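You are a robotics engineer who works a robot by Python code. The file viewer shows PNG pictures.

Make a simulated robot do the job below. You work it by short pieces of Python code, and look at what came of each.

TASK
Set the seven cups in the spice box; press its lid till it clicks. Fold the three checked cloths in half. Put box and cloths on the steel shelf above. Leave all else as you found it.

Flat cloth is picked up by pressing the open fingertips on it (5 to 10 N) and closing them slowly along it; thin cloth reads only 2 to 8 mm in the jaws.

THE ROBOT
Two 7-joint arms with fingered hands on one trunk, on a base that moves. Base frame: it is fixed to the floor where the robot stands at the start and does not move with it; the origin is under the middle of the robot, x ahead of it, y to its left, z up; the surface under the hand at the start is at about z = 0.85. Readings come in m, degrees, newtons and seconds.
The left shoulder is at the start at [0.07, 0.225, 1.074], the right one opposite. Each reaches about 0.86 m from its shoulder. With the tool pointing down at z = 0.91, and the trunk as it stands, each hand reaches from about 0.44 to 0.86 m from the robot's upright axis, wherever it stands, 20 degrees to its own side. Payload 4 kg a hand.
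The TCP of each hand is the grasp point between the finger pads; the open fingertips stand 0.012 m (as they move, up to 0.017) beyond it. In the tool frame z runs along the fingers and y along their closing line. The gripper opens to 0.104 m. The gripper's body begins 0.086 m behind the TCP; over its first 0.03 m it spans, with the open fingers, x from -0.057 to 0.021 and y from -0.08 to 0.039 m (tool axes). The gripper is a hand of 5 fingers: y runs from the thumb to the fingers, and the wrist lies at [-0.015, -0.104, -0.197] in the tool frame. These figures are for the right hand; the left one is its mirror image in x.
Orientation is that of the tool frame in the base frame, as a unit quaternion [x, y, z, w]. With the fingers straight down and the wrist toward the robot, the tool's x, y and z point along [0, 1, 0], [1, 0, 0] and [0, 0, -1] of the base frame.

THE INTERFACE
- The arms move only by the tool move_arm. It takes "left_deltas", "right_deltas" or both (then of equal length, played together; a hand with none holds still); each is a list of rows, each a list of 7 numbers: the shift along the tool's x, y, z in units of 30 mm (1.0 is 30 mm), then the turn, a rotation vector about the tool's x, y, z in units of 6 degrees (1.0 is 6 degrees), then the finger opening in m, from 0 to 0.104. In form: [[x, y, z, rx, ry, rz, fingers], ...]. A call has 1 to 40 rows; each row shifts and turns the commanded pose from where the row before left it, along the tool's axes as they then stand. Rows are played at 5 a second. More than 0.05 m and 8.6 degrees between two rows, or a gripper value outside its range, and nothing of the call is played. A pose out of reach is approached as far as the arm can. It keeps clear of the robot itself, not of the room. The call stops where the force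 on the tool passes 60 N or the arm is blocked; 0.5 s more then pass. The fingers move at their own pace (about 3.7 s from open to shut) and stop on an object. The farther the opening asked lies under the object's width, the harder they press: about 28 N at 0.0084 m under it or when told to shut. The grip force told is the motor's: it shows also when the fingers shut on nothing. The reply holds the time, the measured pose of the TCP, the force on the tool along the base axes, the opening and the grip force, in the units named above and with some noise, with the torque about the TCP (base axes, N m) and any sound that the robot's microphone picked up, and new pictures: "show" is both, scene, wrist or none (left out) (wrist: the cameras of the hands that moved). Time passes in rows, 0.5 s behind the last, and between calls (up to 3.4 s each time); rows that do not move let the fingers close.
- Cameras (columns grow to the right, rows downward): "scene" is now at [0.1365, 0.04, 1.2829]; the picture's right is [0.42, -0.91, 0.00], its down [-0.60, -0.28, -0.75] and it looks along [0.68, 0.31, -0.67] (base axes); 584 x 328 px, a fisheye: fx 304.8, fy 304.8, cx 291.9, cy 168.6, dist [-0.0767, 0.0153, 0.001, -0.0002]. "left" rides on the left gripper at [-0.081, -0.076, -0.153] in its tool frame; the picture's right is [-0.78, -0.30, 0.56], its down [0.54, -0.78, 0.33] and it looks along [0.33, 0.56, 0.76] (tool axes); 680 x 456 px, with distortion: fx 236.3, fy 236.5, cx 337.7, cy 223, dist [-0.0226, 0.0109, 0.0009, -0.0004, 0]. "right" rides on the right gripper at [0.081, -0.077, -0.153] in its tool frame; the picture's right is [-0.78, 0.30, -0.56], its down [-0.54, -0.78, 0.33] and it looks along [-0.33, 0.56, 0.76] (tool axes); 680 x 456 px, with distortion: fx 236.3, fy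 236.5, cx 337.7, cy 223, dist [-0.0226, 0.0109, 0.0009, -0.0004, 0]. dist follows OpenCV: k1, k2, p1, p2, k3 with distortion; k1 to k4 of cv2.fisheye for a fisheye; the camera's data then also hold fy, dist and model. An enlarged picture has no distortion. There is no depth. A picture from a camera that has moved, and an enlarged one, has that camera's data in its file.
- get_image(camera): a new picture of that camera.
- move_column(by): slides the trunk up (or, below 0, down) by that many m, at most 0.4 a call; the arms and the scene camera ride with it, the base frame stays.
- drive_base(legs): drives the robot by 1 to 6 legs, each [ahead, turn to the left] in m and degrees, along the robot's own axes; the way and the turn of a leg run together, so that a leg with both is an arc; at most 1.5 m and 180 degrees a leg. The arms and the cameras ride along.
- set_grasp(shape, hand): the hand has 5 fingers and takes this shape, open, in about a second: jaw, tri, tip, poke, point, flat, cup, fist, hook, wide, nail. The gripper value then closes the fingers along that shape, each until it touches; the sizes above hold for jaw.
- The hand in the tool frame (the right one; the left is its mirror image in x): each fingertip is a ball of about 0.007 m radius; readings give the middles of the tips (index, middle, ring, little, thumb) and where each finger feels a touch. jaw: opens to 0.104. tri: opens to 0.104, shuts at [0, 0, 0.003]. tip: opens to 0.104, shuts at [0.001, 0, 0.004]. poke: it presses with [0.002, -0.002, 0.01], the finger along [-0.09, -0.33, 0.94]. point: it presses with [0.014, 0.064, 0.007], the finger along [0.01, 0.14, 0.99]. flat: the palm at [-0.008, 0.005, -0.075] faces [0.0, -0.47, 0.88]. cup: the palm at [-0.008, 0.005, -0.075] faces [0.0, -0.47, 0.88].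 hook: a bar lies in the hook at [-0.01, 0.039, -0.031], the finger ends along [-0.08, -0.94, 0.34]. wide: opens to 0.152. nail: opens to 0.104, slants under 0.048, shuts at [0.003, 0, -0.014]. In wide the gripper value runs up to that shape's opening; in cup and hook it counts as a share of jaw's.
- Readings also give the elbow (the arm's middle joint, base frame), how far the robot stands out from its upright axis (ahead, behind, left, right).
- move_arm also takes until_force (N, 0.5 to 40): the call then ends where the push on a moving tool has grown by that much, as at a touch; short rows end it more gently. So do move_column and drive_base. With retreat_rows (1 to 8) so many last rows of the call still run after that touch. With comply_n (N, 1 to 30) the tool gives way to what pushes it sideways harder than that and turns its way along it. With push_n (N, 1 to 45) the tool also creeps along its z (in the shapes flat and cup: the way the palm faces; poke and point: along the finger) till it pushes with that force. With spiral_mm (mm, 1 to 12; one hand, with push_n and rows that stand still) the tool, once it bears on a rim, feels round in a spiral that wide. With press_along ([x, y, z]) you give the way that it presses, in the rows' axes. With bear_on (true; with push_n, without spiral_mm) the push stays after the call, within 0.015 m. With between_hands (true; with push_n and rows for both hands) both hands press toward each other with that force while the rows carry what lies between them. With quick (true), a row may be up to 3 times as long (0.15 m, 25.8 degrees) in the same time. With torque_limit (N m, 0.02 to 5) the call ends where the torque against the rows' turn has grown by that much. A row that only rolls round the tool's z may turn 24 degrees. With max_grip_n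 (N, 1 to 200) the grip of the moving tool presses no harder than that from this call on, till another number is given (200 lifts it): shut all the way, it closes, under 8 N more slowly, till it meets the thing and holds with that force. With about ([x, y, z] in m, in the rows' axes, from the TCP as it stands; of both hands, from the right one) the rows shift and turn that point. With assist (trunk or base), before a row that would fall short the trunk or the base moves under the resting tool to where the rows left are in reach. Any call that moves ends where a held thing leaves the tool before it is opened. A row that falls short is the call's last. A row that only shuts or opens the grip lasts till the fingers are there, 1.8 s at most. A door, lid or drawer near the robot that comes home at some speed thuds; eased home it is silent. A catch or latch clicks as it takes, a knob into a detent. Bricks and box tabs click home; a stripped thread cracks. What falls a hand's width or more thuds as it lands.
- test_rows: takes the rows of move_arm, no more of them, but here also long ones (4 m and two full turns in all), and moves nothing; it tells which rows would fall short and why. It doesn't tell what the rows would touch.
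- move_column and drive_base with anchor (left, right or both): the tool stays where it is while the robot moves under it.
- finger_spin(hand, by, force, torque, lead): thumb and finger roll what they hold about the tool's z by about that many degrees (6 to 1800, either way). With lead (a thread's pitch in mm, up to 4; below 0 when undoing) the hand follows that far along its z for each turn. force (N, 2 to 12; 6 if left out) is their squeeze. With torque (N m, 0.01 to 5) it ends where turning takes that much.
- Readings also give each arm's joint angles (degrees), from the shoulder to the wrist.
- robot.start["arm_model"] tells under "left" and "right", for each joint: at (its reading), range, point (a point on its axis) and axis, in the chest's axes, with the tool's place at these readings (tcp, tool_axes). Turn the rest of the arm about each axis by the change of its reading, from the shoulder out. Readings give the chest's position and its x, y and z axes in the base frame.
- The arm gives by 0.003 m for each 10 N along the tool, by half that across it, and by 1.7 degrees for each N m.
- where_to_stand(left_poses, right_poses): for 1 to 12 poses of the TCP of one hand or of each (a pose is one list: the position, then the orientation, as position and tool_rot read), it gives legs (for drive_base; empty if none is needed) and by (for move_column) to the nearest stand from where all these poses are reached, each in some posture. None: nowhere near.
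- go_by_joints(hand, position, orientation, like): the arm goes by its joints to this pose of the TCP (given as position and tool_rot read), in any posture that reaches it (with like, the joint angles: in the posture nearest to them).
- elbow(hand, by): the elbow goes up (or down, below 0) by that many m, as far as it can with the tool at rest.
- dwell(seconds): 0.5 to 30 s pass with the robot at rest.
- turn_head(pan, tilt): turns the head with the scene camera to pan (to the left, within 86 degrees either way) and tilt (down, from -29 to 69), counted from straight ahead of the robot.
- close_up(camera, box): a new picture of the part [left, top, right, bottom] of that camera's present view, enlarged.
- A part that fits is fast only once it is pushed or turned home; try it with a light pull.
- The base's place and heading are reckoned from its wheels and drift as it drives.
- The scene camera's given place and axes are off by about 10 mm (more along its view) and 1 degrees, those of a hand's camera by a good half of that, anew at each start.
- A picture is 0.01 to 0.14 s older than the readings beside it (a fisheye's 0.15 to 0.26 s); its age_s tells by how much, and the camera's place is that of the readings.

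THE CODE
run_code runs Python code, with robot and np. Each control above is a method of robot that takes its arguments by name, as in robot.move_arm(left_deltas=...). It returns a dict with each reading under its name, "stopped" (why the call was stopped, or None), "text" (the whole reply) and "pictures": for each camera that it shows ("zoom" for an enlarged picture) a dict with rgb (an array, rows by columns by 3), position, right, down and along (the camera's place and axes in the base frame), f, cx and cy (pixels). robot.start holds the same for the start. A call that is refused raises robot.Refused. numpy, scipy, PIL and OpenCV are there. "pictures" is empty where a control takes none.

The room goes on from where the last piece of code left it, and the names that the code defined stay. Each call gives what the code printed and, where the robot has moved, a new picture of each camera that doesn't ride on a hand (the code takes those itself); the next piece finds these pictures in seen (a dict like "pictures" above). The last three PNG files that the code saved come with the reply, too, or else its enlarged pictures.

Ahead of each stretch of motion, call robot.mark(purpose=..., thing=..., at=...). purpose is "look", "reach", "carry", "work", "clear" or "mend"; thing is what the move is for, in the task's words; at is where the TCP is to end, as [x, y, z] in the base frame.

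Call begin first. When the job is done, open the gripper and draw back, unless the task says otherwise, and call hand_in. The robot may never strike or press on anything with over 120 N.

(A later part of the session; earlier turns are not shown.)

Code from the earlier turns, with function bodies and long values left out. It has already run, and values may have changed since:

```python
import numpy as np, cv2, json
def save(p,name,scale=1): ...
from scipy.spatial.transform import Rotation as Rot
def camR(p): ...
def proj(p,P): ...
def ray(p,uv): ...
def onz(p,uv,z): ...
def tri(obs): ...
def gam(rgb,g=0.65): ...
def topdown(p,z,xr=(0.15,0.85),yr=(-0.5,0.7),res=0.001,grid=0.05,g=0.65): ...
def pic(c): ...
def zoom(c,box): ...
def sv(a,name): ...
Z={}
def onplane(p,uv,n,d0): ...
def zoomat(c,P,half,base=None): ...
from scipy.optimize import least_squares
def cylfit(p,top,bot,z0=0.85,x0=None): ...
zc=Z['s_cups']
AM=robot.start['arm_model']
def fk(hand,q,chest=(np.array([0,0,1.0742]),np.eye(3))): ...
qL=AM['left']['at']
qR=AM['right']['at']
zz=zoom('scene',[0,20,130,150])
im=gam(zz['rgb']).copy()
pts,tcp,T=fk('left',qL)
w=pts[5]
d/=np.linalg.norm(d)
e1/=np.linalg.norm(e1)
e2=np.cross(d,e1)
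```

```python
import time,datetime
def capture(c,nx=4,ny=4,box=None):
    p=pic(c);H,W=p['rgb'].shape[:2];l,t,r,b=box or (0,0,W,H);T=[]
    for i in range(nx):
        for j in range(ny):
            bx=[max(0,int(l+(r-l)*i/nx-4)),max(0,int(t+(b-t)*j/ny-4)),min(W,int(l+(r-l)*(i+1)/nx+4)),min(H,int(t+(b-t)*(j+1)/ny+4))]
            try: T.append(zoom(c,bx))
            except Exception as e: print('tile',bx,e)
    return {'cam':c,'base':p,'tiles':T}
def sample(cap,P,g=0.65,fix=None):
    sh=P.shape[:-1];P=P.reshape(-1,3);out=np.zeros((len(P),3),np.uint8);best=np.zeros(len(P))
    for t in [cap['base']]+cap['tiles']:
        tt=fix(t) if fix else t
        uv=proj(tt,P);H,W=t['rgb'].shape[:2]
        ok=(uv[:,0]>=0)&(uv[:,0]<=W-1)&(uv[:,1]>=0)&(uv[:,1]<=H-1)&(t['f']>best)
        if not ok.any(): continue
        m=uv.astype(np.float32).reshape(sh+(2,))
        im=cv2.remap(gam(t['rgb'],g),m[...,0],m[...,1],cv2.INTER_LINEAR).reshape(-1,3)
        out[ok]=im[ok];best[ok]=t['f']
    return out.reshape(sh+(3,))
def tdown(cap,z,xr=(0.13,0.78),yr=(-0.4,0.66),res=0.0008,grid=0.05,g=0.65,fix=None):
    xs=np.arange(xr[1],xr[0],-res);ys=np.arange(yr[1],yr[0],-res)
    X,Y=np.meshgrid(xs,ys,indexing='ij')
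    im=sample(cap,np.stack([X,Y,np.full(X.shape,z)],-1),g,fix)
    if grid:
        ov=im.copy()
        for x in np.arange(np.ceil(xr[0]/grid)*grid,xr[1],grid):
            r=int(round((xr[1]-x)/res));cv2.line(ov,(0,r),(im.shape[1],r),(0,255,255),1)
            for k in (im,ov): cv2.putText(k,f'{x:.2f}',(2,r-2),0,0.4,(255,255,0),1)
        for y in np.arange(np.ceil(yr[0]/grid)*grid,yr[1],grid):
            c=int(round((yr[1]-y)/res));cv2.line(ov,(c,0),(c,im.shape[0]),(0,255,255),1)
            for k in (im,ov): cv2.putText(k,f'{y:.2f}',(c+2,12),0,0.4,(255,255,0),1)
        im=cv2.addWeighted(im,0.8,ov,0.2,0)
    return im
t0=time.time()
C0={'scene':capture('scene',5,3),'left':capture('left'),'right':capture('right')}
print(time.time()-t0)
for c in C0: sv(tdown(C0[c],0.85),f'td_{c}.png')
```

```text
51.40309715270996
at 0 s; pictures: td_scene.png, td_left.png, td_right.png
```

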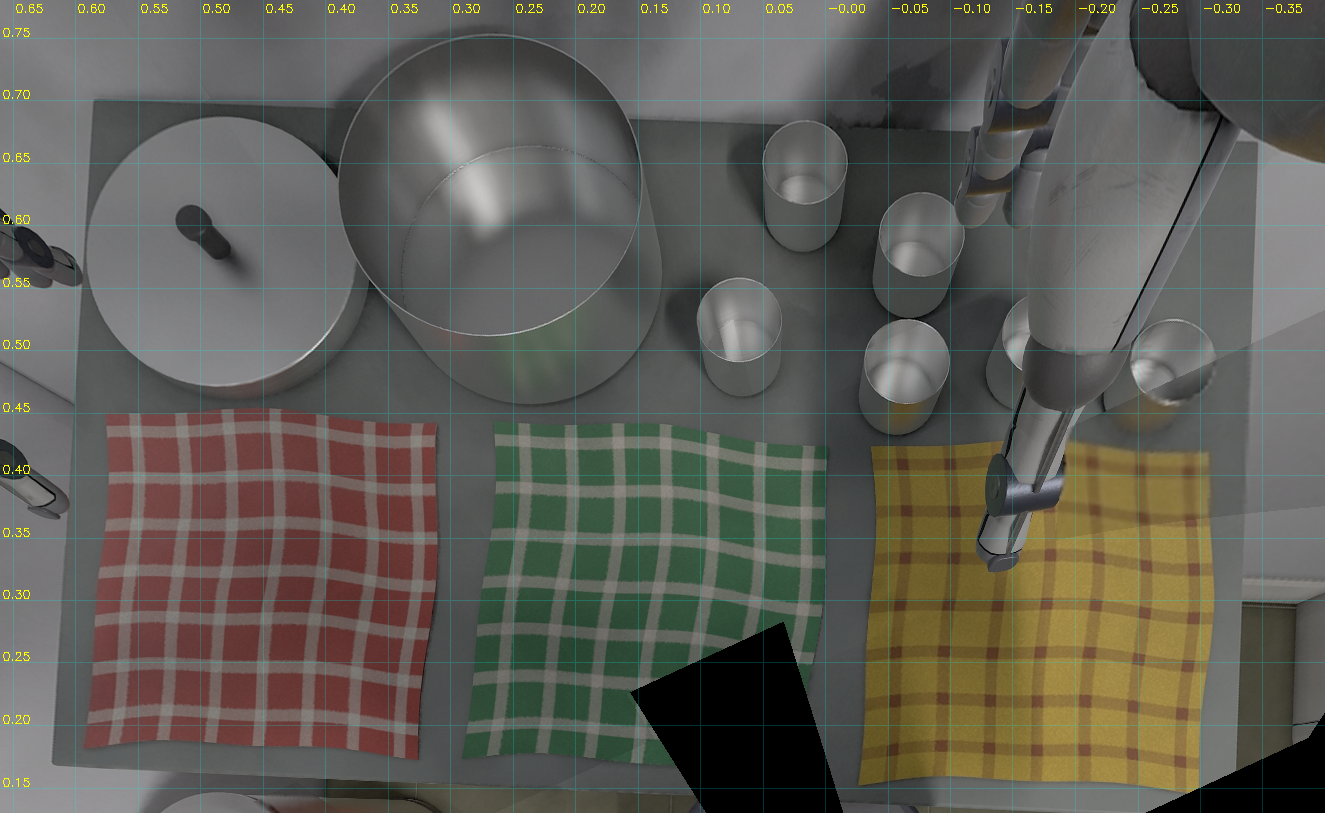

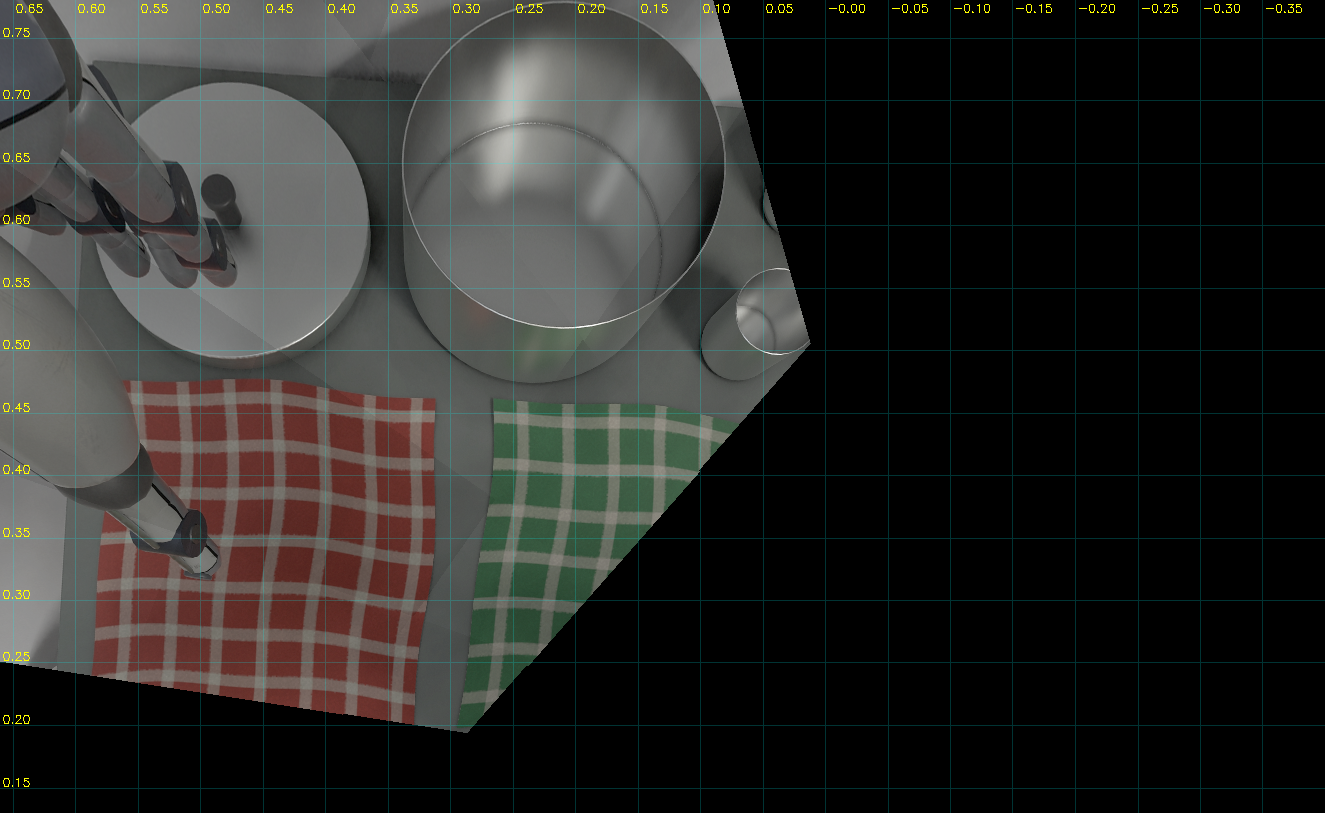

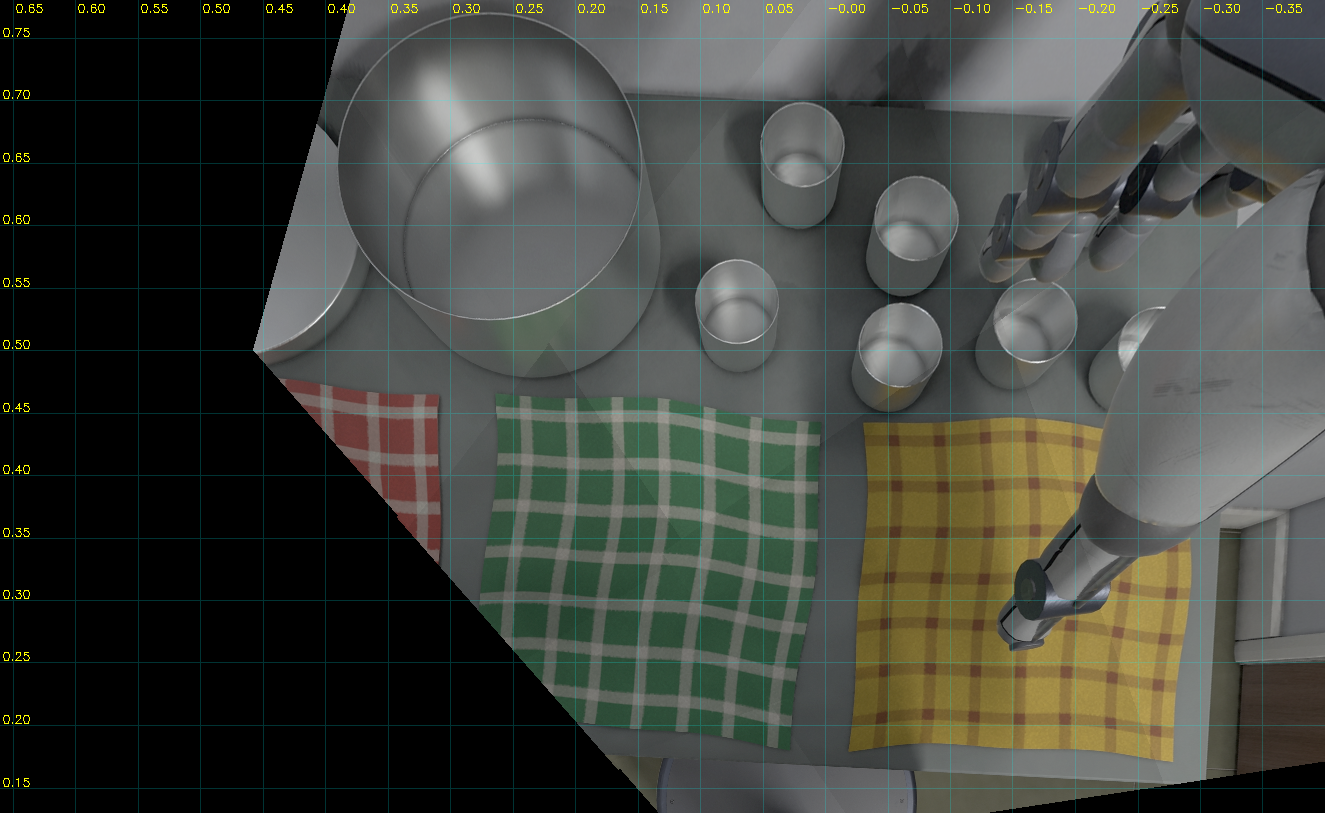

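```python
ST={}
def upd(r,show=True):
    for k,v in r.items():
        if k not in('pictures','text'): ST[k]=v
    if show:
        print('t',r.get('clock'),'stopped:',r.get('stopped'))
        for h in('left','right'):
            if h+'_position' in r: print(' ',h,r[h+'_position'],r[h+'_tool_rot'],'F',r.get(h+'_ft_force'),'w',r.get(h+'_grip_width'),'g',r.get(h+'_gripper_force'),'el',r.get(h+'_elbow'))
    return r
robot.mark(purpose='reach',thing='cups',at=[0.274,0.4115,1.002])
r=upd(robot.drive_base(legs=[[-0.10,0]]));print(r['text'])
```

```text
t 1.5 stopped: None
  left [0.2713, 0.4124, 1.0025] [0.706, 0.708, 0.0, 0.0] F [-0.1, -0.8, 0.8] w 0.1037 g 0.0 el [-0.041, 0.548, 1.005]
  right [0.2016, -0.0297, 1.0889] [0.705, 0.709, 0.001, 0.002] F [0.0, 0.1, 0.7] w 0.1037 g 0.1 el [0.208, -0.335, 1.275]
clock: 1.5
left_position: [0.2713, 0.4124, 1.0025]
left_tool_rot: [0.706, 0.708, 0.0, 0.0]
left_ft_force: [-0.1, -0.8, 0.8]
left_ft_torque: [0.09, 0.06, 0.08]
left_grip_width: 0.1037
left_gripper_force: 0.0
left_shape: jaw
left_fingertips: [[-0.0068, 0.0579, 0.0038], [0.0106, 0.0592, 0.0044], [0.0274, 0.06, -0.0005], [0.0433, 0.0569, -0.0193], [-0.0002, -0.0594, 0.0016]]
left_joint angles: [-17.0, 75.0, 55.5, 129.4, 83.6, -95.9, 26.8]
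left_elbow: [-0.041, 0.548, 1.005]
right_position: [0.2016, -0.0297, 1.0889]
right_tool_rot: [0.705, 0.709, 0.001, 0.002]
right_ft_force: [0.0, 0.1, 0.7]
right_ft_torque: [0.1, -0.04, 0.02]
right_grip_width: 0.1037
right_gripper_force: 0.1
right_shape: jaw
right_fingertips: [[0.0062, 0.0587, 0.0033], [-0.0111, 0.059, 0.0037], [-0.0283, 0.0595, 0.0003], [-0.0431, 0.0566, -0.019], [0.0007, -0.0584, 0.002]]
right_joint angles: [129.0, 22.9, -71.9, 130.4, 103.7, -103.1, 109.2]
right_elbow: [0.208, -0.335, 1.275]
trunk travel left (down, up): [-0.569, 0.371]
robot x, y, heading: [-0.1024, 0.0046, 0.1]
stands out: [0.45, 0.27, 0.62, 0.41]
chest position: [-0.1018, 0.0001, 1.0742]
chest axes: [[1.0, 0.0024, 0.0011], [-0.0024, 1.0, -0.0002], [-0.0011, 0.0002, 1.0]]
head pan, tilt: [24.7, 41.7]
at 2 s; pictures: scene
```

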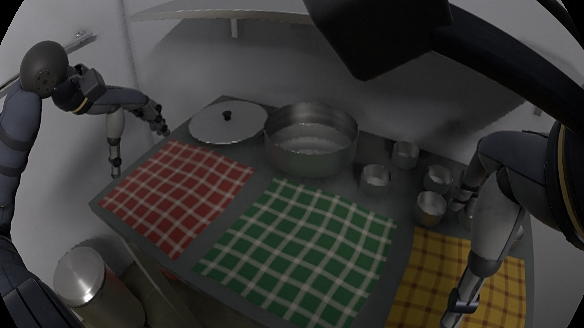

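```python
C1={'right':capture('right',3,3,(0,0,460,456))}
robot.mark(purpose='clear',thing='cups',at=[0.272,-0.412,1.002])
r=upd(robot.go_by_joints(hand='right',position=[0.272,-0.412,1.002],orientation=[0.7071,0.7071,0,0],like=list(qL)))
print(r['right_joint angles'],r['chest position'],r['robot x, y, heading'])
C2={'scene':capture('scene',4,3,(80,60,584,328)),'left':capture('left',3,3,(250,0,680,456)),'right':capture('right',3,3,(0,0,430,456))}
for c in C2: sv(tdown(C2[c],0.85),f'td_{c}.png')
```

```text
t 6.7 stopped: None
  left [0.2725, 0.4124, 1.0019] [0.706, 0.708, 0.0, 0.0] F [-0.3, 1.1, -0.7] w 0.1037 g 0.0 el [-0.042, 0.548, 1.005]
  right [0.272, -0.4123, 1.0017] [0.707, 0.708, 0.002, 0.001] F [-1.2, 0.2, -0.1] w 0.1037 g 0.0 el [-0.042, -0.547, 1.002]
[-18.1, 74.2, 56.8, 129.8, 83.5, -96.0, 26.4] [-0.1006, -0.0001, 1.0753] [-0.1023, 0.0046, 0.1]
at 7 s; pictures: scene, td_scene.png, td_left.png, td_right.png
```

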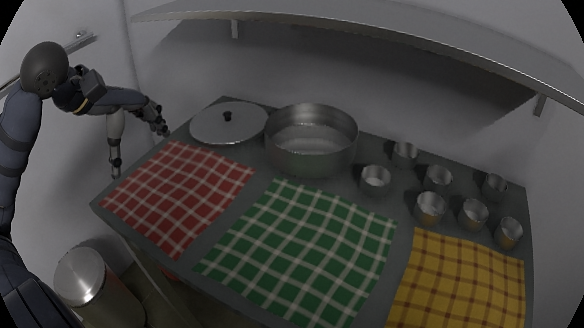

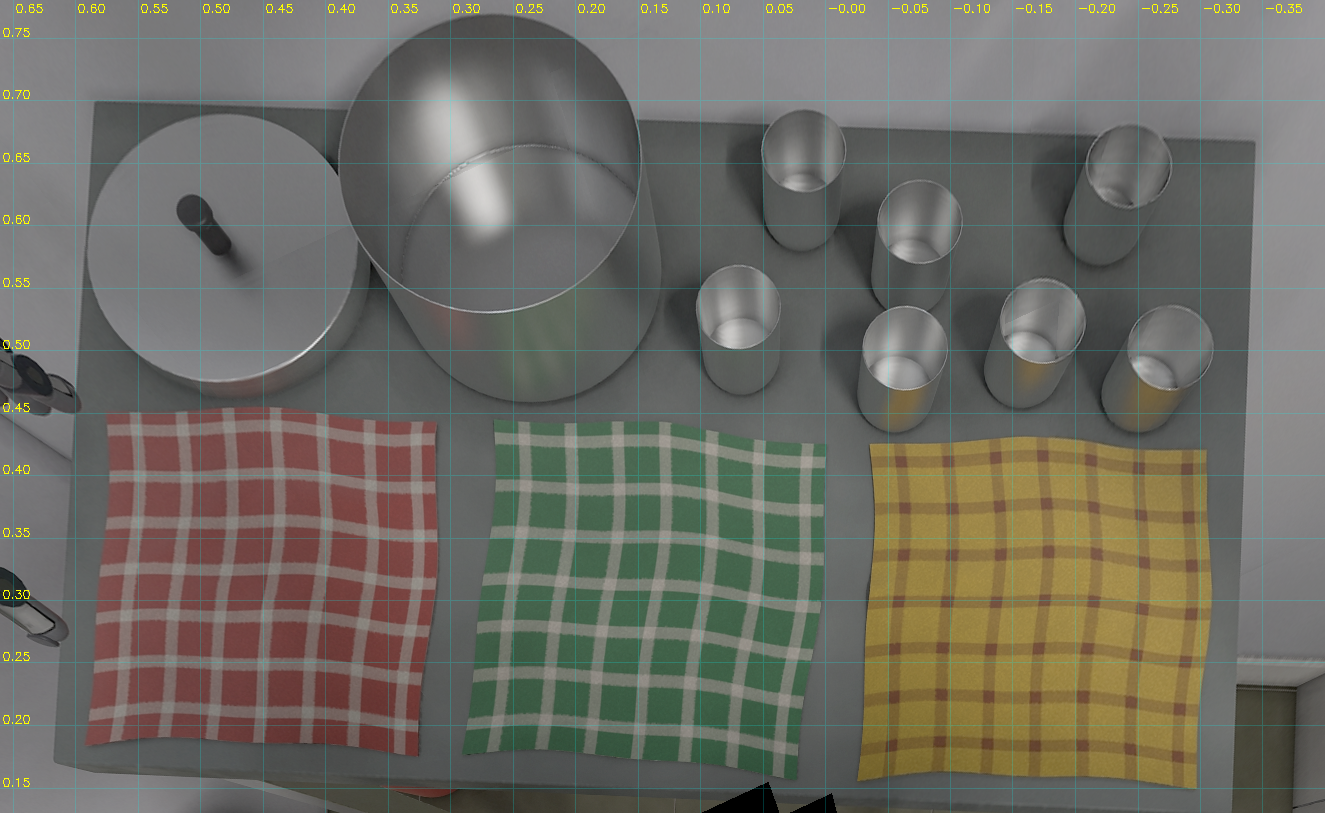

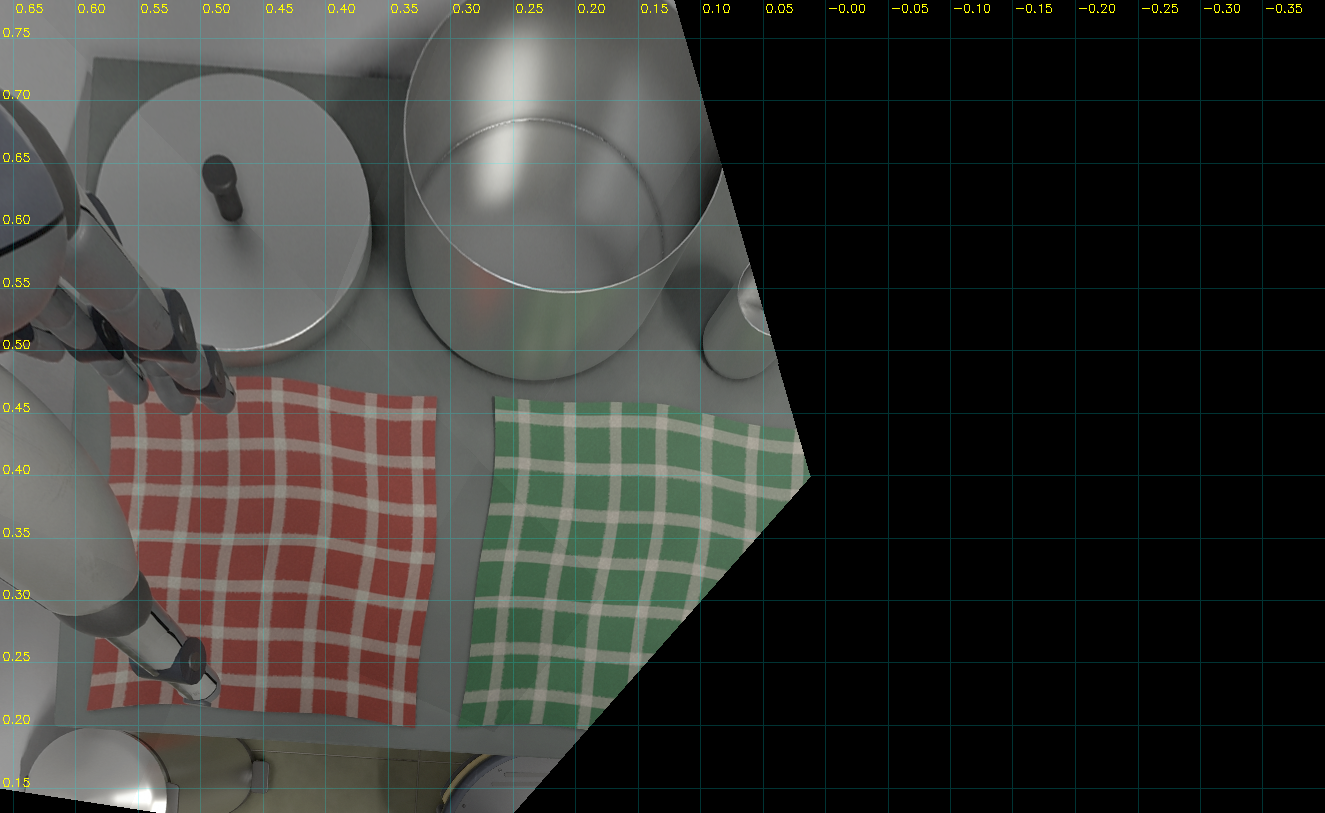

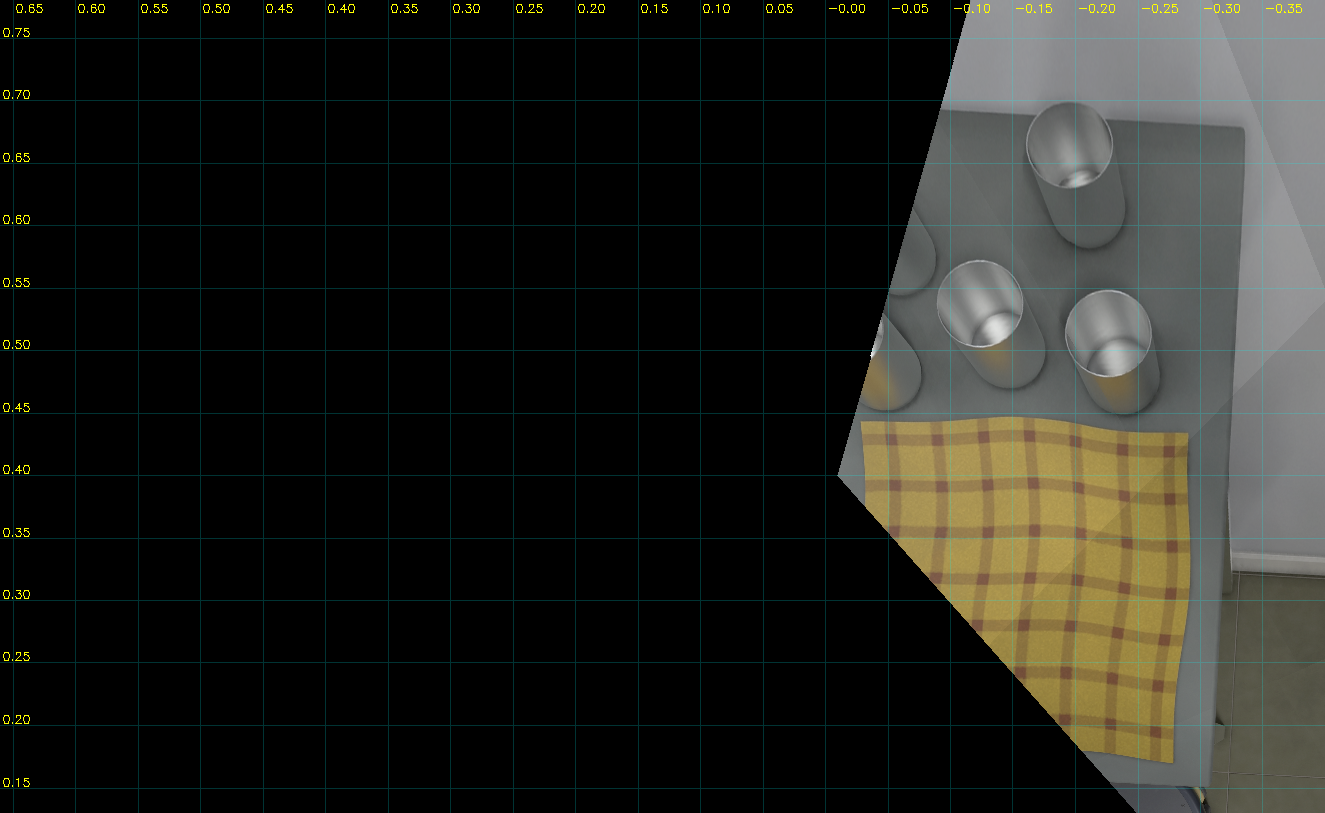

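```python
CAL={c:np.zeros(6) for c in('scene','left','right')}
def fixp(p,c,cal=None,berr=None):
    v=(cal or CAL)[c];R=camR(p);q=dict(p)
    pos=np.asarray(p['position'])+R@v[3:];R=R@Rot.from_rotvec(v[:3]).as_matrix()
    if berr is not None:
        Rz=Rot.from_rotvec([0,0,berr[2]]).as_matrix();pos=Rz@pos+np.r_[berr[:2],0];R=Rz@R
    q['position']=pos;q['right'],q['down'],q['along']=R.T;return q
XR=(0.13,0.78);YR=(-0.4,0.66);RES=0.0008
def px2w(u,v,z=0.85): return np.array([XR[1]-v*RES,YR[1]-u*RES,z])
views={'s2':(C2['scene'],1),'s0':(C0['scene'],0),'l0':(C0['left'],0),'r0':(C0['right'],0),'r1':(C1['right'],1),'l2':(C2['left'],1),'r2':(C2['right'],1)}
TD={k:tdown(v[0],0.85,grid=0) for k,v in views.items()}
ref={'rFR':(437,422),'rFL':(107,412),'rNL':(86,745),'rNR':(419,755),'gFL':(494,420),'gFR':(827,444),'gNL':(463,754),'gNR':(797,780),'yFL':(870,444),'yFR':(1207,450),'yNL':(858,781),'yNR':(1196,788)}
man={'s0':ref,'l0':{'rFR':(435,399),'gFL':(494,399),'rFL':(108,382),'rNR':(415,728),'gFR':(820,431)},
'l2':{'rFR':(436,396),'gFL':(495,396),'rNL':(88,711),'rNR':(415,727)},
'r0':{'rFR':(439,395),'gFL':(496,394),'gFR':(822,422),'gNR':(791,751),'yFL':(864,423),'yNL':(849,751),'yNR':(1173,761)},
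'r2':{'yFL':(861,421),'yFR':(1188,433),'yNR':(1173,763)}}
man['r1']=man['r0']
def feat(im):
    g=cv2.cvtColor(im,cv2.COLOR_RGB2GRAY).astype(np.float32);return cv2.GaussianBlur(g,(0,0),1.5)-cv2.GaussianBlur(g,(0,0),12)
def match(A,B,pt,guess,h=26,s=12):
    u,v=pt;gu,gv=int(round(guess[0])),int(round(guess[1]))
    if min(gu,gv)<h+s or gu+h+s>=B.shape[1] or gv+h+s>=B.shape[0]: return None
    m=cv2.matchTemplate(B[gv-h-s:gv+h+s+1,gu-h-s:gu+h+s+1],A[v-h:v+h+1,u-h:u+h+1],cv2.TM_CCOEFF_NORMED)
    j,i=np.unravel_index(m.argmax(),m.shape)
    if m[j,i]<0.85 or min(i,j)==0 or max(i,j)==2*s: return None
    du=0.5*(m[j,i-1]-m[j,i+1])/(m[j,i-1]-2*m[j,i]+m[j,i+1]);dv=0.5*(m[j-1,i]-m[j+1,i])/(m[j-1,i]-2*m[j,i]+m[j+1,i])
    return gu-s+i+du,gv-s+j+dv
grid=[(u,v) for u0 in(135,520,900) for u in range(u0,u0+280,66) for v in range(465,740,66)]
FT={k:feat(TD[k]) for k in TD};OBS=[]
for i,pt in enumerate(grid): OBS.append(('s2',i,px2w(*pt)))
for k in man:
    a=np.array([ref[n]+(1,) for n in man[k]],float);b=np.array([man[k][n] for n in man[k]],float);M=np.linalg.lstsq(a,b,rcond=None)[0];n=0
    for i,pt in enumerate(grid):
        m=match(FT['s2'],FT[k],pt,np.r_[pt,1]@M)
        if m: OBS.append((k,i,px2w(*m)));n+=1
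    print(k,n)
def ba():
    N=len(grid);cams=['scene','left','right']
    G={}
    for k,i,P in OBS: G.setdefault(k,[]).append((i,P))
    D={}
    for k in G:
        p=views[k][0]['base'];idx=np.array([g[0] for g in G[k]]);P=np.array([g[1] for g in G[k]])
        d=(P-p['position'])@camR(p);D[k]=(idx,d/np.linalg.norm(d,axis=1,keepdims=True))
    def f(x,rep=False):
        cal={c:x[6*j:6*j+6] for j,c in enumerate(cams)};be=x[18:21];z=x[21];XY=x[22:22+2*N].reshape(N,2);out=[]
        for k,(idx,d) in D.items():
            cap,st=views[k];q=fixp(cap['base'],cap['cam'],cal,be if st==0 else None)
            w=d@camR(q).T;hit=q['position']+w*((z-q['position'][2])/w[:,2])[:,None]
            e=(hit[:,:2]-XY[idx]);out.append(e.ravel()/0.001)
            if rep: print(k,len(idx),'rms mm',(e.std()*1000).round(2),(e.mean(0)*1000).round(2))
        for j,c in enumerate(cams):
            s=1 if c=='scene' else 0.55
            out+= [x[6*j:6*j+3]/np.radians(0.7*s),x[6*j+3:6*j+6]/(0.008*s)]
        out+=[be/[0.003,0.003,0.005],[(z-0.852)/0.01]]
        return np.concatenate(out)
    x0=np.r_[np.zeros(21),0.852,np.array([px2w(*g)[:2]+[0.02,0] for g in grid]).ravel()]
    s=least_squares(f,x0,loss='soft_l1',x_scale=0.001);x=s.x;f(x,True)
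    cov=np.linalg.inv(s.jac.T@s.jac);sd=np.sqrt(np.diag(cov))
    for j,c in enumerate(cams): CAL[c]=x[6*j:6*j+6].copy();print(c,np.degrees(x[6*j:6*j+3]).round(2),(x[6*j+3:6*j+6]*1000).round(1),'sd',np.degrees(sd[6*j:6*j+3]).round(2),(sd[6*j+3:6*j+6]*1000).round(1))
    print('base',x[18:21],'z',x[21],sd[21],'pt sd',sd[22:24]);return x
xb=ba()
```

```text
s0 65
l0 22
l2 35
r0 39
r2 15
r1 46
s2 75 rms mm 0.1 [-0.01 -0.02]
s0 65 rms mm 0.12 [0.01 0.03]
l0 22 rms mm 0.11 [-0.11  0.02]
l2 35 rms mm 0.12 [ 0.07 -0.01]
r0 39 rms mm 0.12 [ 0.04 -0.05]
r2 15 rms mm 0.2 [0.02 0.01]
r1 46 rms mm 0.11 [-0.04  0.04]
scene [0.82 0.23 0.27] [ 3.4 -1.1 23.7] sd [0.1  0.12 0.06] [3.4 3.1 3.4]
left [-0.55  0.18 -0.62] [ 1.6 -1.4 -0.9] sd [0.19 0.17 0.11] [3.2 3.3 3.4]
right [-0.23 -0.03 -0.14] [-1.9  0.2 -3.6] sd [0.1  0.15 0.09] [3.3 3.1 3.6]
base [-0.00017774  0.00039171 -0.00030449] z 0.8515139142663792 0.0033089070473615832 pt sd [0.00355699 0.00375463]
at 7 s; pictures: none, as the robot has not moved
```

```python
robot.mark(purpose='reach',thing='cups',at=[0.484,0.07,0.874])
r=upd(robot.set_grasp(shape='tip',hand='left'));print(r['left_fingertips'])
def pose(h): return np.array(ST[h+'_position'],float),Rot.from_quat(ST[h+'_tool_rot']).as_matrix()
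def tips(h):
    p,R=pose(h);return p+np.array(ST[h+'_fingertips'])@R.T
def drawtips(zz,c,h,im=None,rad=0.007):
    q=fixp(zz,c);im=gam(zz['rgb']).copy() if im is None else im
    for P in tips(h):
        d=P-q['position'];d/=np.linalg.norm(d);e1=np.cross(d,[0,0,1]);e1/=np.linalg.norm(e1);e2=np.cross(d,e1)
        uv=proj(q,[P+rad*(np.cos(a)*e1+np.sin(a)*e2) for a in np.linspace(0,6.283,40)])
        cv2.polylines(im,[(uv*16).astype(np.int32)],True,(0,255,0),1,cv2.LINE_AA,4)
    return im
za=zoom('scene',[95,85,195,190]);sv(drawtips(za,'scene','left'),'a.png')
zb=zoom('left',[210,170,430,380]);sv(drawtips(zb,'left','left'),'b.png')
```

```text
t 7.6 stopped: None
  left [0.2726, 0.4124, 1.0019] [0.706, 0.708, 0.0, 0.0] F [-0.3, 1.1, -0.6] w 0.1034 g 0.0 el [-0.042, 0.548, 1.005]
  right [0.2722, -0.4122, 1.0018] [0.707, 0.707, 0.002, 0.001] F [-1.3, 0.2, 0.1] w 0.1037 g 0.0 el [-0.042, -0.547, 1.002]
[[0.0001, 0.0578, 0.0029], [0.0094, -0.003, -0.0456], [0.0247, -0.007, -0.0532], [0.0357, -0.0088, -0.0573], [-0.0002, -0.0594, 0.0016]]
at 8 s; pictures: scene, a.png, b.png
```

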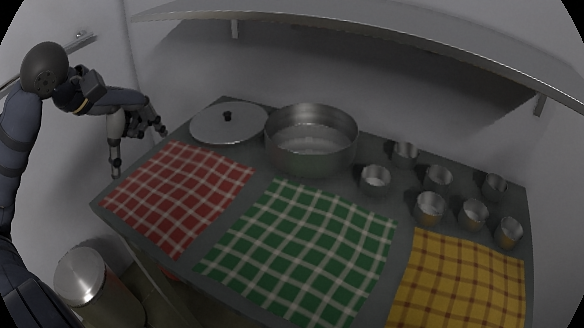

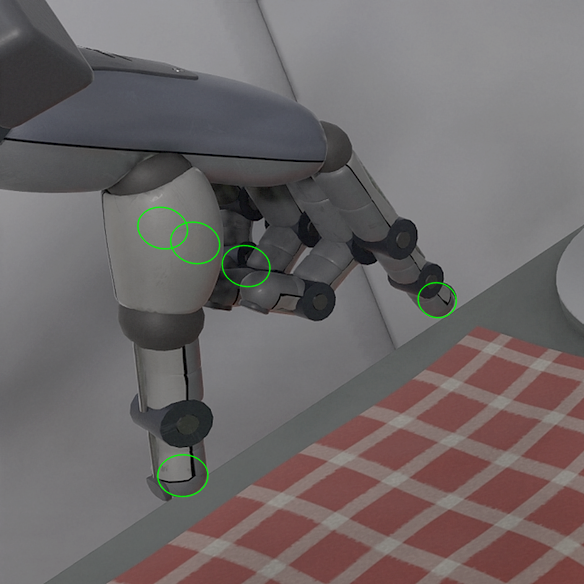

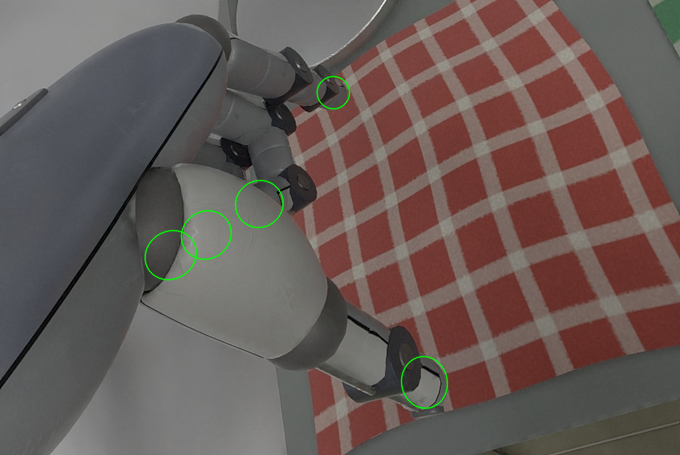

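```python
def FX(c): return lambda t: fixp(t,c)
def rimfit(cap,c0,r0,z,band=0.005,arc=None,fixr=False,n=120):
    c=np.array(c0[:2],float);r=r0
    for it,b in enumerate((band,band*0.6,0.002)):
        a=np.linspace(0,2*np.pi,n,endpoint=False) if arc is None else np.radians(np.linspace(*arc,n))
        rr=r+np.arange(-b-0.002,b+0.002,0.0001);A,RR=np.meshgrid(a,rr,indexing='ij')
        im=sample(cap,np.stack([c[0]+RR*np.cos(A),c[1]+RR*np.sin(A),np.full(A.shape,z)],-1),1.0,FX(cap['cam'])).astype(np.float32).mean(2)
        g=cv2.GaussianBlur(im,(0,0),sigmaX=3,sigmaY=0.7);k=12
        rid=g[:,k:-k]-np.maximum(g[:,:-2*k],g[:,2*k:]);j=rid.argmax(1);w=rid.max(1)>1.0
        pr=rr[k:-k][j];px=c[0]+pr*np.cos(a);py=c[1]+pr*np.sin(a)
        f=lambda v:(np.hypot(px[w]-v[0],py[w]-v[1])-(r0 if fixr else v[2]))
        s=least_squares(f,[c[0],c[1],r],loss='cauchy',f_scale=0.0003);c=s.x[:2];r=r0 if fixr else s.x[2]
    return np.r_[c,r].round(4),int((np.abs(s.fun)<0.0005).sum())
cups0=[(0.515,0.070),(0.630,0.021),(0.576,-0.061),(0.483,-0.051),(0.501,-0.15),(0.481,-0.238),(0.614,-0.211)]
for z in (0.878,0.881):
  print('z',z)
  for i,c in enumerate(cups0):
    out=[rimfit(C2['scene'],c,0.031,z)]
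    if i<5: out.append(rimfit(C0['right'],c,0.031,z))
    if i>=4: out.append(rimfit(C2['right'],c,0.031,z))
    print(i,out)
for z in (0.907,0.910,0.913):
    print('box',z,[rimfit(cap,(0.581,0.235),0.103,z) for cap in (C2['scene'],C0['scene'],C0['right'],C0['left'],C2['left'])])
sv(tdown(C2['scene'],0.88,(0.42,0.72),(-0.3,0.36),0.0005,fix=FX('scene')),'a.png')
```

```text
z 0.878
0 [(array([0.5157, 0.0714, 0.0304]), 75), (array([0.5124, 0.0713, 0.0307]), 109)]
1 [(array([0.6326, 0.0228, 0.031 ]), 69), (array([0.6287, 0.0225, 0.0306]), 110)]
2 [(array([ 0.5772, -0.0617,  0.0307]), 88), (array([ 0.5742, -0.0623,  0.0306]), 108)]
3 [(array([ 0.4834, -0.0501,  0.0306]), 84), (array([ 0.4803, -0.0505,  0.0306]), 109)]
4 [(array([ 0.5018, -0.1501,  0.0305]), 86), (array([ 0.4988, -0.1511,  0.0307]), 94), (array([ 0.5017, -0.1409,  0.0309]), 105)]
5 [(array([ 0.4811, -0.2426,  0.0305]), 88), (array([ 0.4804, -0.234 ,  0.0309]), 102)]
6 [(array([ 0.6173, -0.2148,  0.0309]), 66), (array([ 0.6171, -0.206 ,  0.0309]), 77)]
z 0.881
0 [(array([0.5122, 0.0712, 0.0302]), 78), (array([0.5101, 0.0711, 0.0304]), 108)]
1 [(array([0.6282, 0.023 , 0.0307]), 70), (array([0.6254, 0.0228, 0.0304]), 110)]
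2 [(array([ 0.5731, -0.0609,  0.0304]), 87), (array([ 0.5714, -0.0613,  0.0304]), 108)]
3 [(array([ 0.4801, -0.0493,  0.0304]), 84), (array([ 0.4782, -0.0497,  0.0304]), 109)]
4 [(array([ 0.4984, -0.1486,  0.0303]), 85), (array([ 0.4965, -0.1494,  0.0305]), 91), (array([ 0.4984, -0.1429,  0.0306]), 106)]
5 [(array([ 0.4779, -0.2404,  0.0303]), 90), (array([ 0.4773, -0.235 ,  0.0305]), 102)]
6 [(array([ 0.613 , -0.2128,  0.0307]), 62), (array([ 0.6126, -0.2073,  0.0306]), 76)]
box 0.907 [(array([0.5841, 0.239 , 0.1038]), 69), (array([0.582 , 0.2387, 0.1037]), 118), (array([0.5813, 0.2387, 0.104 ]), 117), (array([0.5815, 0.2317, 0.1049]), 112), (array([0.585 , 0.2318, 0.1049]), 74)]
box 0.91 [(array([0.5797, 0.2374, 0.103 ]), 70), (array([0.5784, 0.2371, 0.1029]), 118), (array([0.5781, 0.2371, 0.103 ]), 117), (array([0.5781, 0.2328, 0.1036]), 112), (array([0.5803, 0.233 , 0.1036]), 74)]
box 0.913 [(array([0.5753, 0.2358, 0.1021]), 70), (array([0.5749, 0.2355, 0.102 ]), 118), (array([0.5749, 0.2354, 0.1021]), 117), (array([0.5746, 0.234 , 0.1024]), 112), (array([0.5756, 0.2341, 0.1023]), 74)]
at 8 s; pictures: a.png
```

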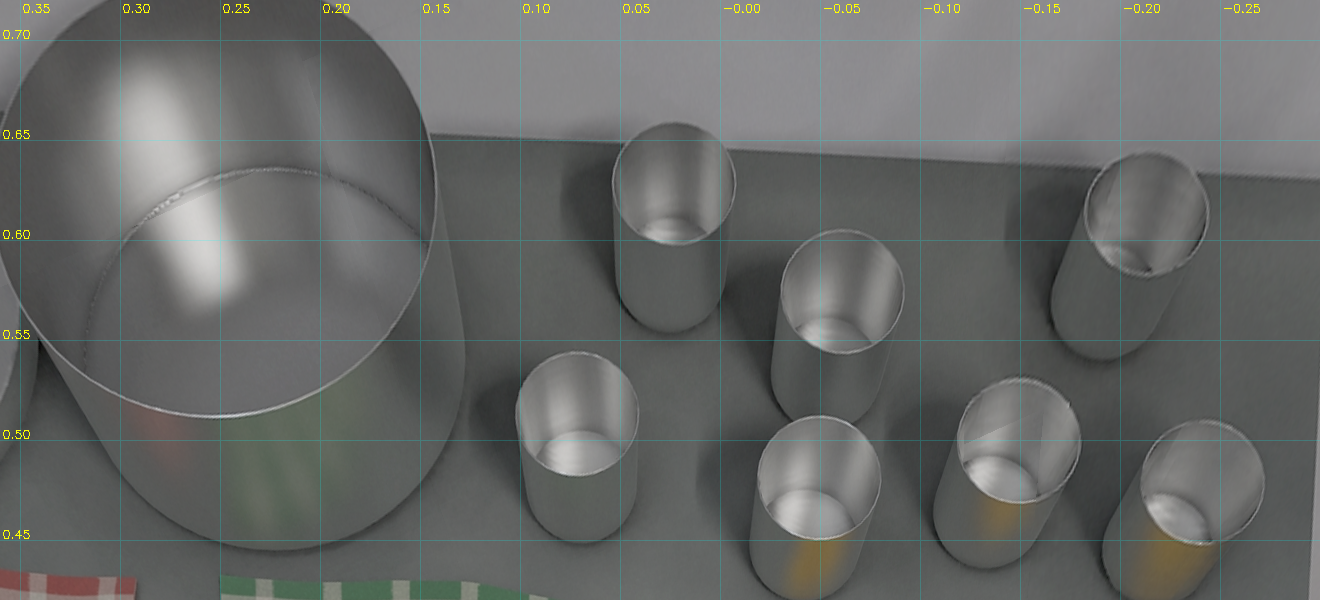

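```python
ZC=0.886;ZB=0.9145
CUP=[]
for i,c in enumerate(cups0):
    c=(c[0]-0.009,c[1]+0.002)
    out=[rimfit(C2['scene'],c,0.030,ZC)]
    if i<5: out.append(rimfit(C0['right'],c,0.030,ZC))
    if i>=4: out.append(rimfit(C2['right'],c,0.030,ZC))
    print(i,out);CUP.append(np.mean([o[0][:2] for o in out],0))
out=[rimfit(cap,(0.573,0.235),0.1016,ZB) for cap in (C2['scene'],C0['scene'],C0['right'],C0['left'],C2['left'])];print(out)
BOX=np.mean([o[0][:2] for o in out],0);print(BOX)
Z['s2_shL']=zoom('scene',[120,0,260,60]);sv(gam(Z['s2_shL']['rgb']),'a.png')
Z['s2_shR']=zoom('scene',[470,30,584,130]);sv(gam(Z['s2_shR']['rgb']),'b.png')
Z['r2_sh']=zoom('right',[250,0,560,200]);sv(gam(Z['r2_sh']['rgb']),'c.png')
```

```text
0 [(array([0.5063, 0.0709, 0.0298]), 75), (array([0.5061, 0.0709, 0.03  ]), 108)]
1 [(array([0.6208, 0.0233, 0.0303]), 71), (array([0.6198, 0.0232, 0.03  ]), 110)]
2 [(array([ 0.5665, -0.0596,  0.03  ]), 87), (array([ 0.5665, -0.0597,  0.03  ]), 108)]
3 [(array([ 0.4746, -0.0481,  0.03  ]), 84), (array([ 0.4747, -0.0482,  0.03  ]), 109)]
4 [(array([ 0.4926, -0.1462,  0.0299]), 85), (array([ 0.4928, -0.1466,  0.0301]), 91), (array([ 0.4928, -0.1463,  0.03  ]), 104)]
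5 [(array([ 0.4724, -0.2367,  0.0299]), 89), (array([ 0.4721, -0.2367,  0.03  ]), 102)]
6 [(array([ 0.6058, -0.2095,  0.0303]), 63), (array([ 0.6049, -0.2095,  0.0301]), 76)]
[(array([0.5731, 0.235 , 0.1017]), 69), (array([0.5731, 0.2347, 0.1016]), 118), (array([0.5733, 0.2346, 0.1016]), 117), (array([0.5729, 0.2346, 0.1017]), 112), (array([0.5732, 0.2347, 0.1017]), 74)]
[0.57312 0.23472]
at 8 s; pictures: a.png, b.png, c.png
```

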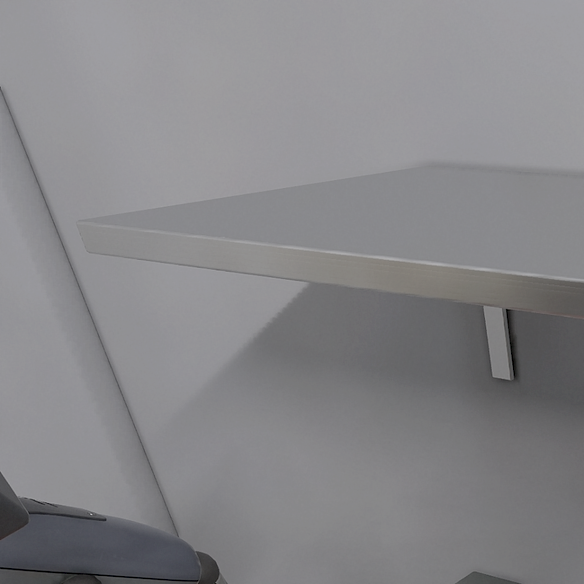

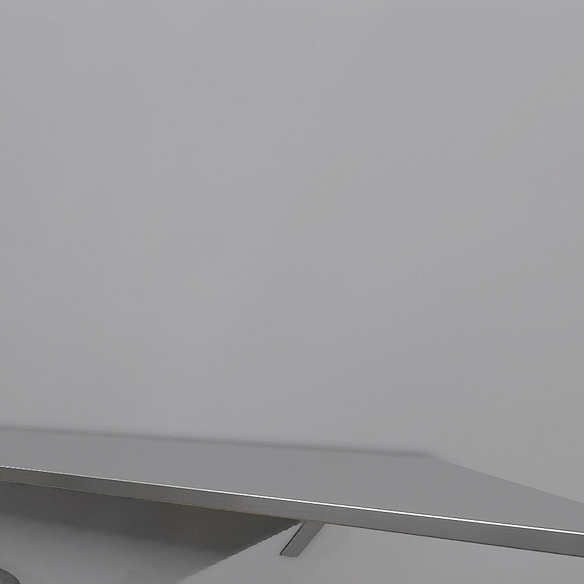

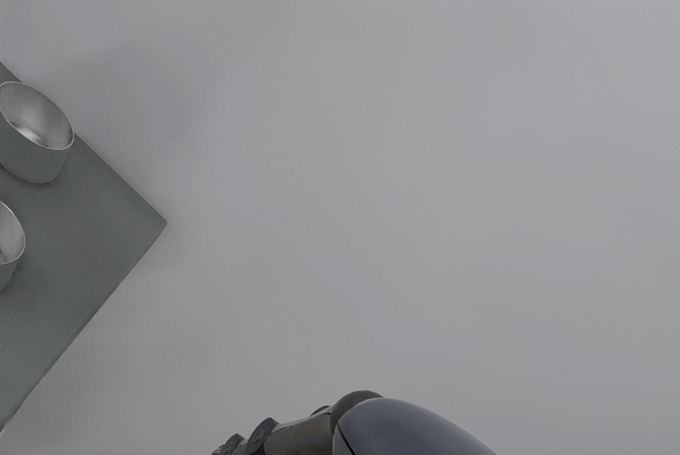

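```python
fs=lambda k:fixp(Z[k],'scene');fl=lambda k:fixp(Z[k],'left');fr=lambda k:fixp(Z[k],'right')
print('FL top',tri([(fs('s2_shL'),(76,222)),(fs('s_shelf'),(153,241))]))
print('FL bot',tri([(fs('s2_shL'),(86,252)),(fs('s_shelf'),(160,258))]))
def tdpt(cap,u,v,z=0.8505): 
    p=cap['base'];return onz(fixp(p,cap['cam']),proj(p,px2w(u,v)),z)[0]
TB={'FL':tdpt(C2['scene'],94,101),'FR':tdpt(C2['scene'],1255,141),'NL':tdpt(C2['scene'],54,762),'NR':tdpt(C2['right'],1210,786),'FR2':tdpt(C2['right'],1246,127),'FL2':tdpt(C2['left'],93,57)}
for k in TB: print(k,TB[k].round(4))
ey=TB['FL']-TB['FR'];ey/=np.linalg.norm(ey);ex=np.cross(ey,[0,0,1]);print('ex',ex,np.degrees(np.arctan2(ex[1],ex[0])))
dW=TB['FL']@ex;print('wall',dW,'front',TB['NL']@ex,TB['NR']@ex,'ends',TB['FL']@ey,TB['FR']@ey)
for nm,q,uv in [('s2L back top',fs('s2_shL'),[(420,166),(584,174)]),('s2R back top',fs('s2_shR'),[(0,427),(436,457)]),('r back top',fr('r_shelf'),[(335,0),(485,222)]),('l under',fl('l_shelf'),[(268,43),(278,54),(290,0)])]:
    P=onplane(q,uv,ex,dW);print(nm,np.c_[P@ex,P@ey,P[:,2]].round(4).tolist())
for z in (1.19,1.195,1.20):
    for nm,q,uv in [('s2L',fs('s2_shL'),[(76,222),(584,282)]),('s2R',fs('s2_shR'),[(0,466),(584,532)]),('r',fr('r_shelf'),[(190,0),(528,405)]),('s0',fs('s_shelf'),[(153,241),(584,303)])]:
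        P=onz(q,uv,z);print(z,nm,np.c_[P@ex,P@ey].round(3).tolist())
```

```text
FL top (array([0.44525516, 0.59949357, 1.18803423]), [0.00026964614148993247, 0.0002696461414896106])
FL bot (array([0.44181396, 0.59586289, 1.17403628]), [0.0003748807821636348, 0.0003748807821635474])
FL [0.7209 0.5841 0.8505]
FR [ 0.6737 -0.3313  0.8505]
NL [0.1943 0.6104 0.8505]
NR [ 0.1469 -0.306   0.8505]
FR2 [ 0.6729 -0.3349  0.8505]
FL2 [0.7216 0.5844 0.8505]
ex [ 0.99867415 -0.05147749  0.        ] -2.9507472627839433
wall 0.689847222881082 front 0.1625932496199484 0.16250487350645235 ends 0.6204029071478597 -0.2961960594245456
s2L back top [[0.6898, 0.6052, 1.1918], [0.6898, 0.4567, 1.1935]]
s2R back top [[0.6898, 0.2844, 1.1925], [0.6898, -0.289, 1.1912]]
r back top [[0.6898, 0.0156, 1.1947], [0.6898, -0.2797, 1.1933]]
l under [[0.6898, 0.5436, 1.1735], [0.6898, 0.5452, 1.1689], [0.6898, 0.5172, 1.1738]]
1.19 s2L [[0.406, 0.61], [0.404, 0.276]]
1.19 s2R [[0.405, 0.175], [0.409, -0.234]]
1.19 r [[0.405, 0.087], [0.408, -0.226]]
1.19 s0 [[0.407, 0.606], [0.411, 0.155]]
1.195 s2L [[0.384, 0.574], [0.381, 0.262]]
1.195 s2R [[0.383, 0.167], [0.386, -0.216]]
1.195 r [[0.387, 0.085], [0.391, -0.198]]
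1.195 s0 [[0.39, 0.57], [0.395, 0.149]]
1.2 s2L [[0.361, 0.539], [0.359, 0.247]]
1.2 s2R [[0.36, 0.159], [0.364, -0.198]]
1.2 r [[0.37, 0.083], [0.373, -0.17]]
1.2 s0 [[0.374, 0.535], [0.378, 0.142]]
at 8 s; pictures: none, as the robot has not moved
```

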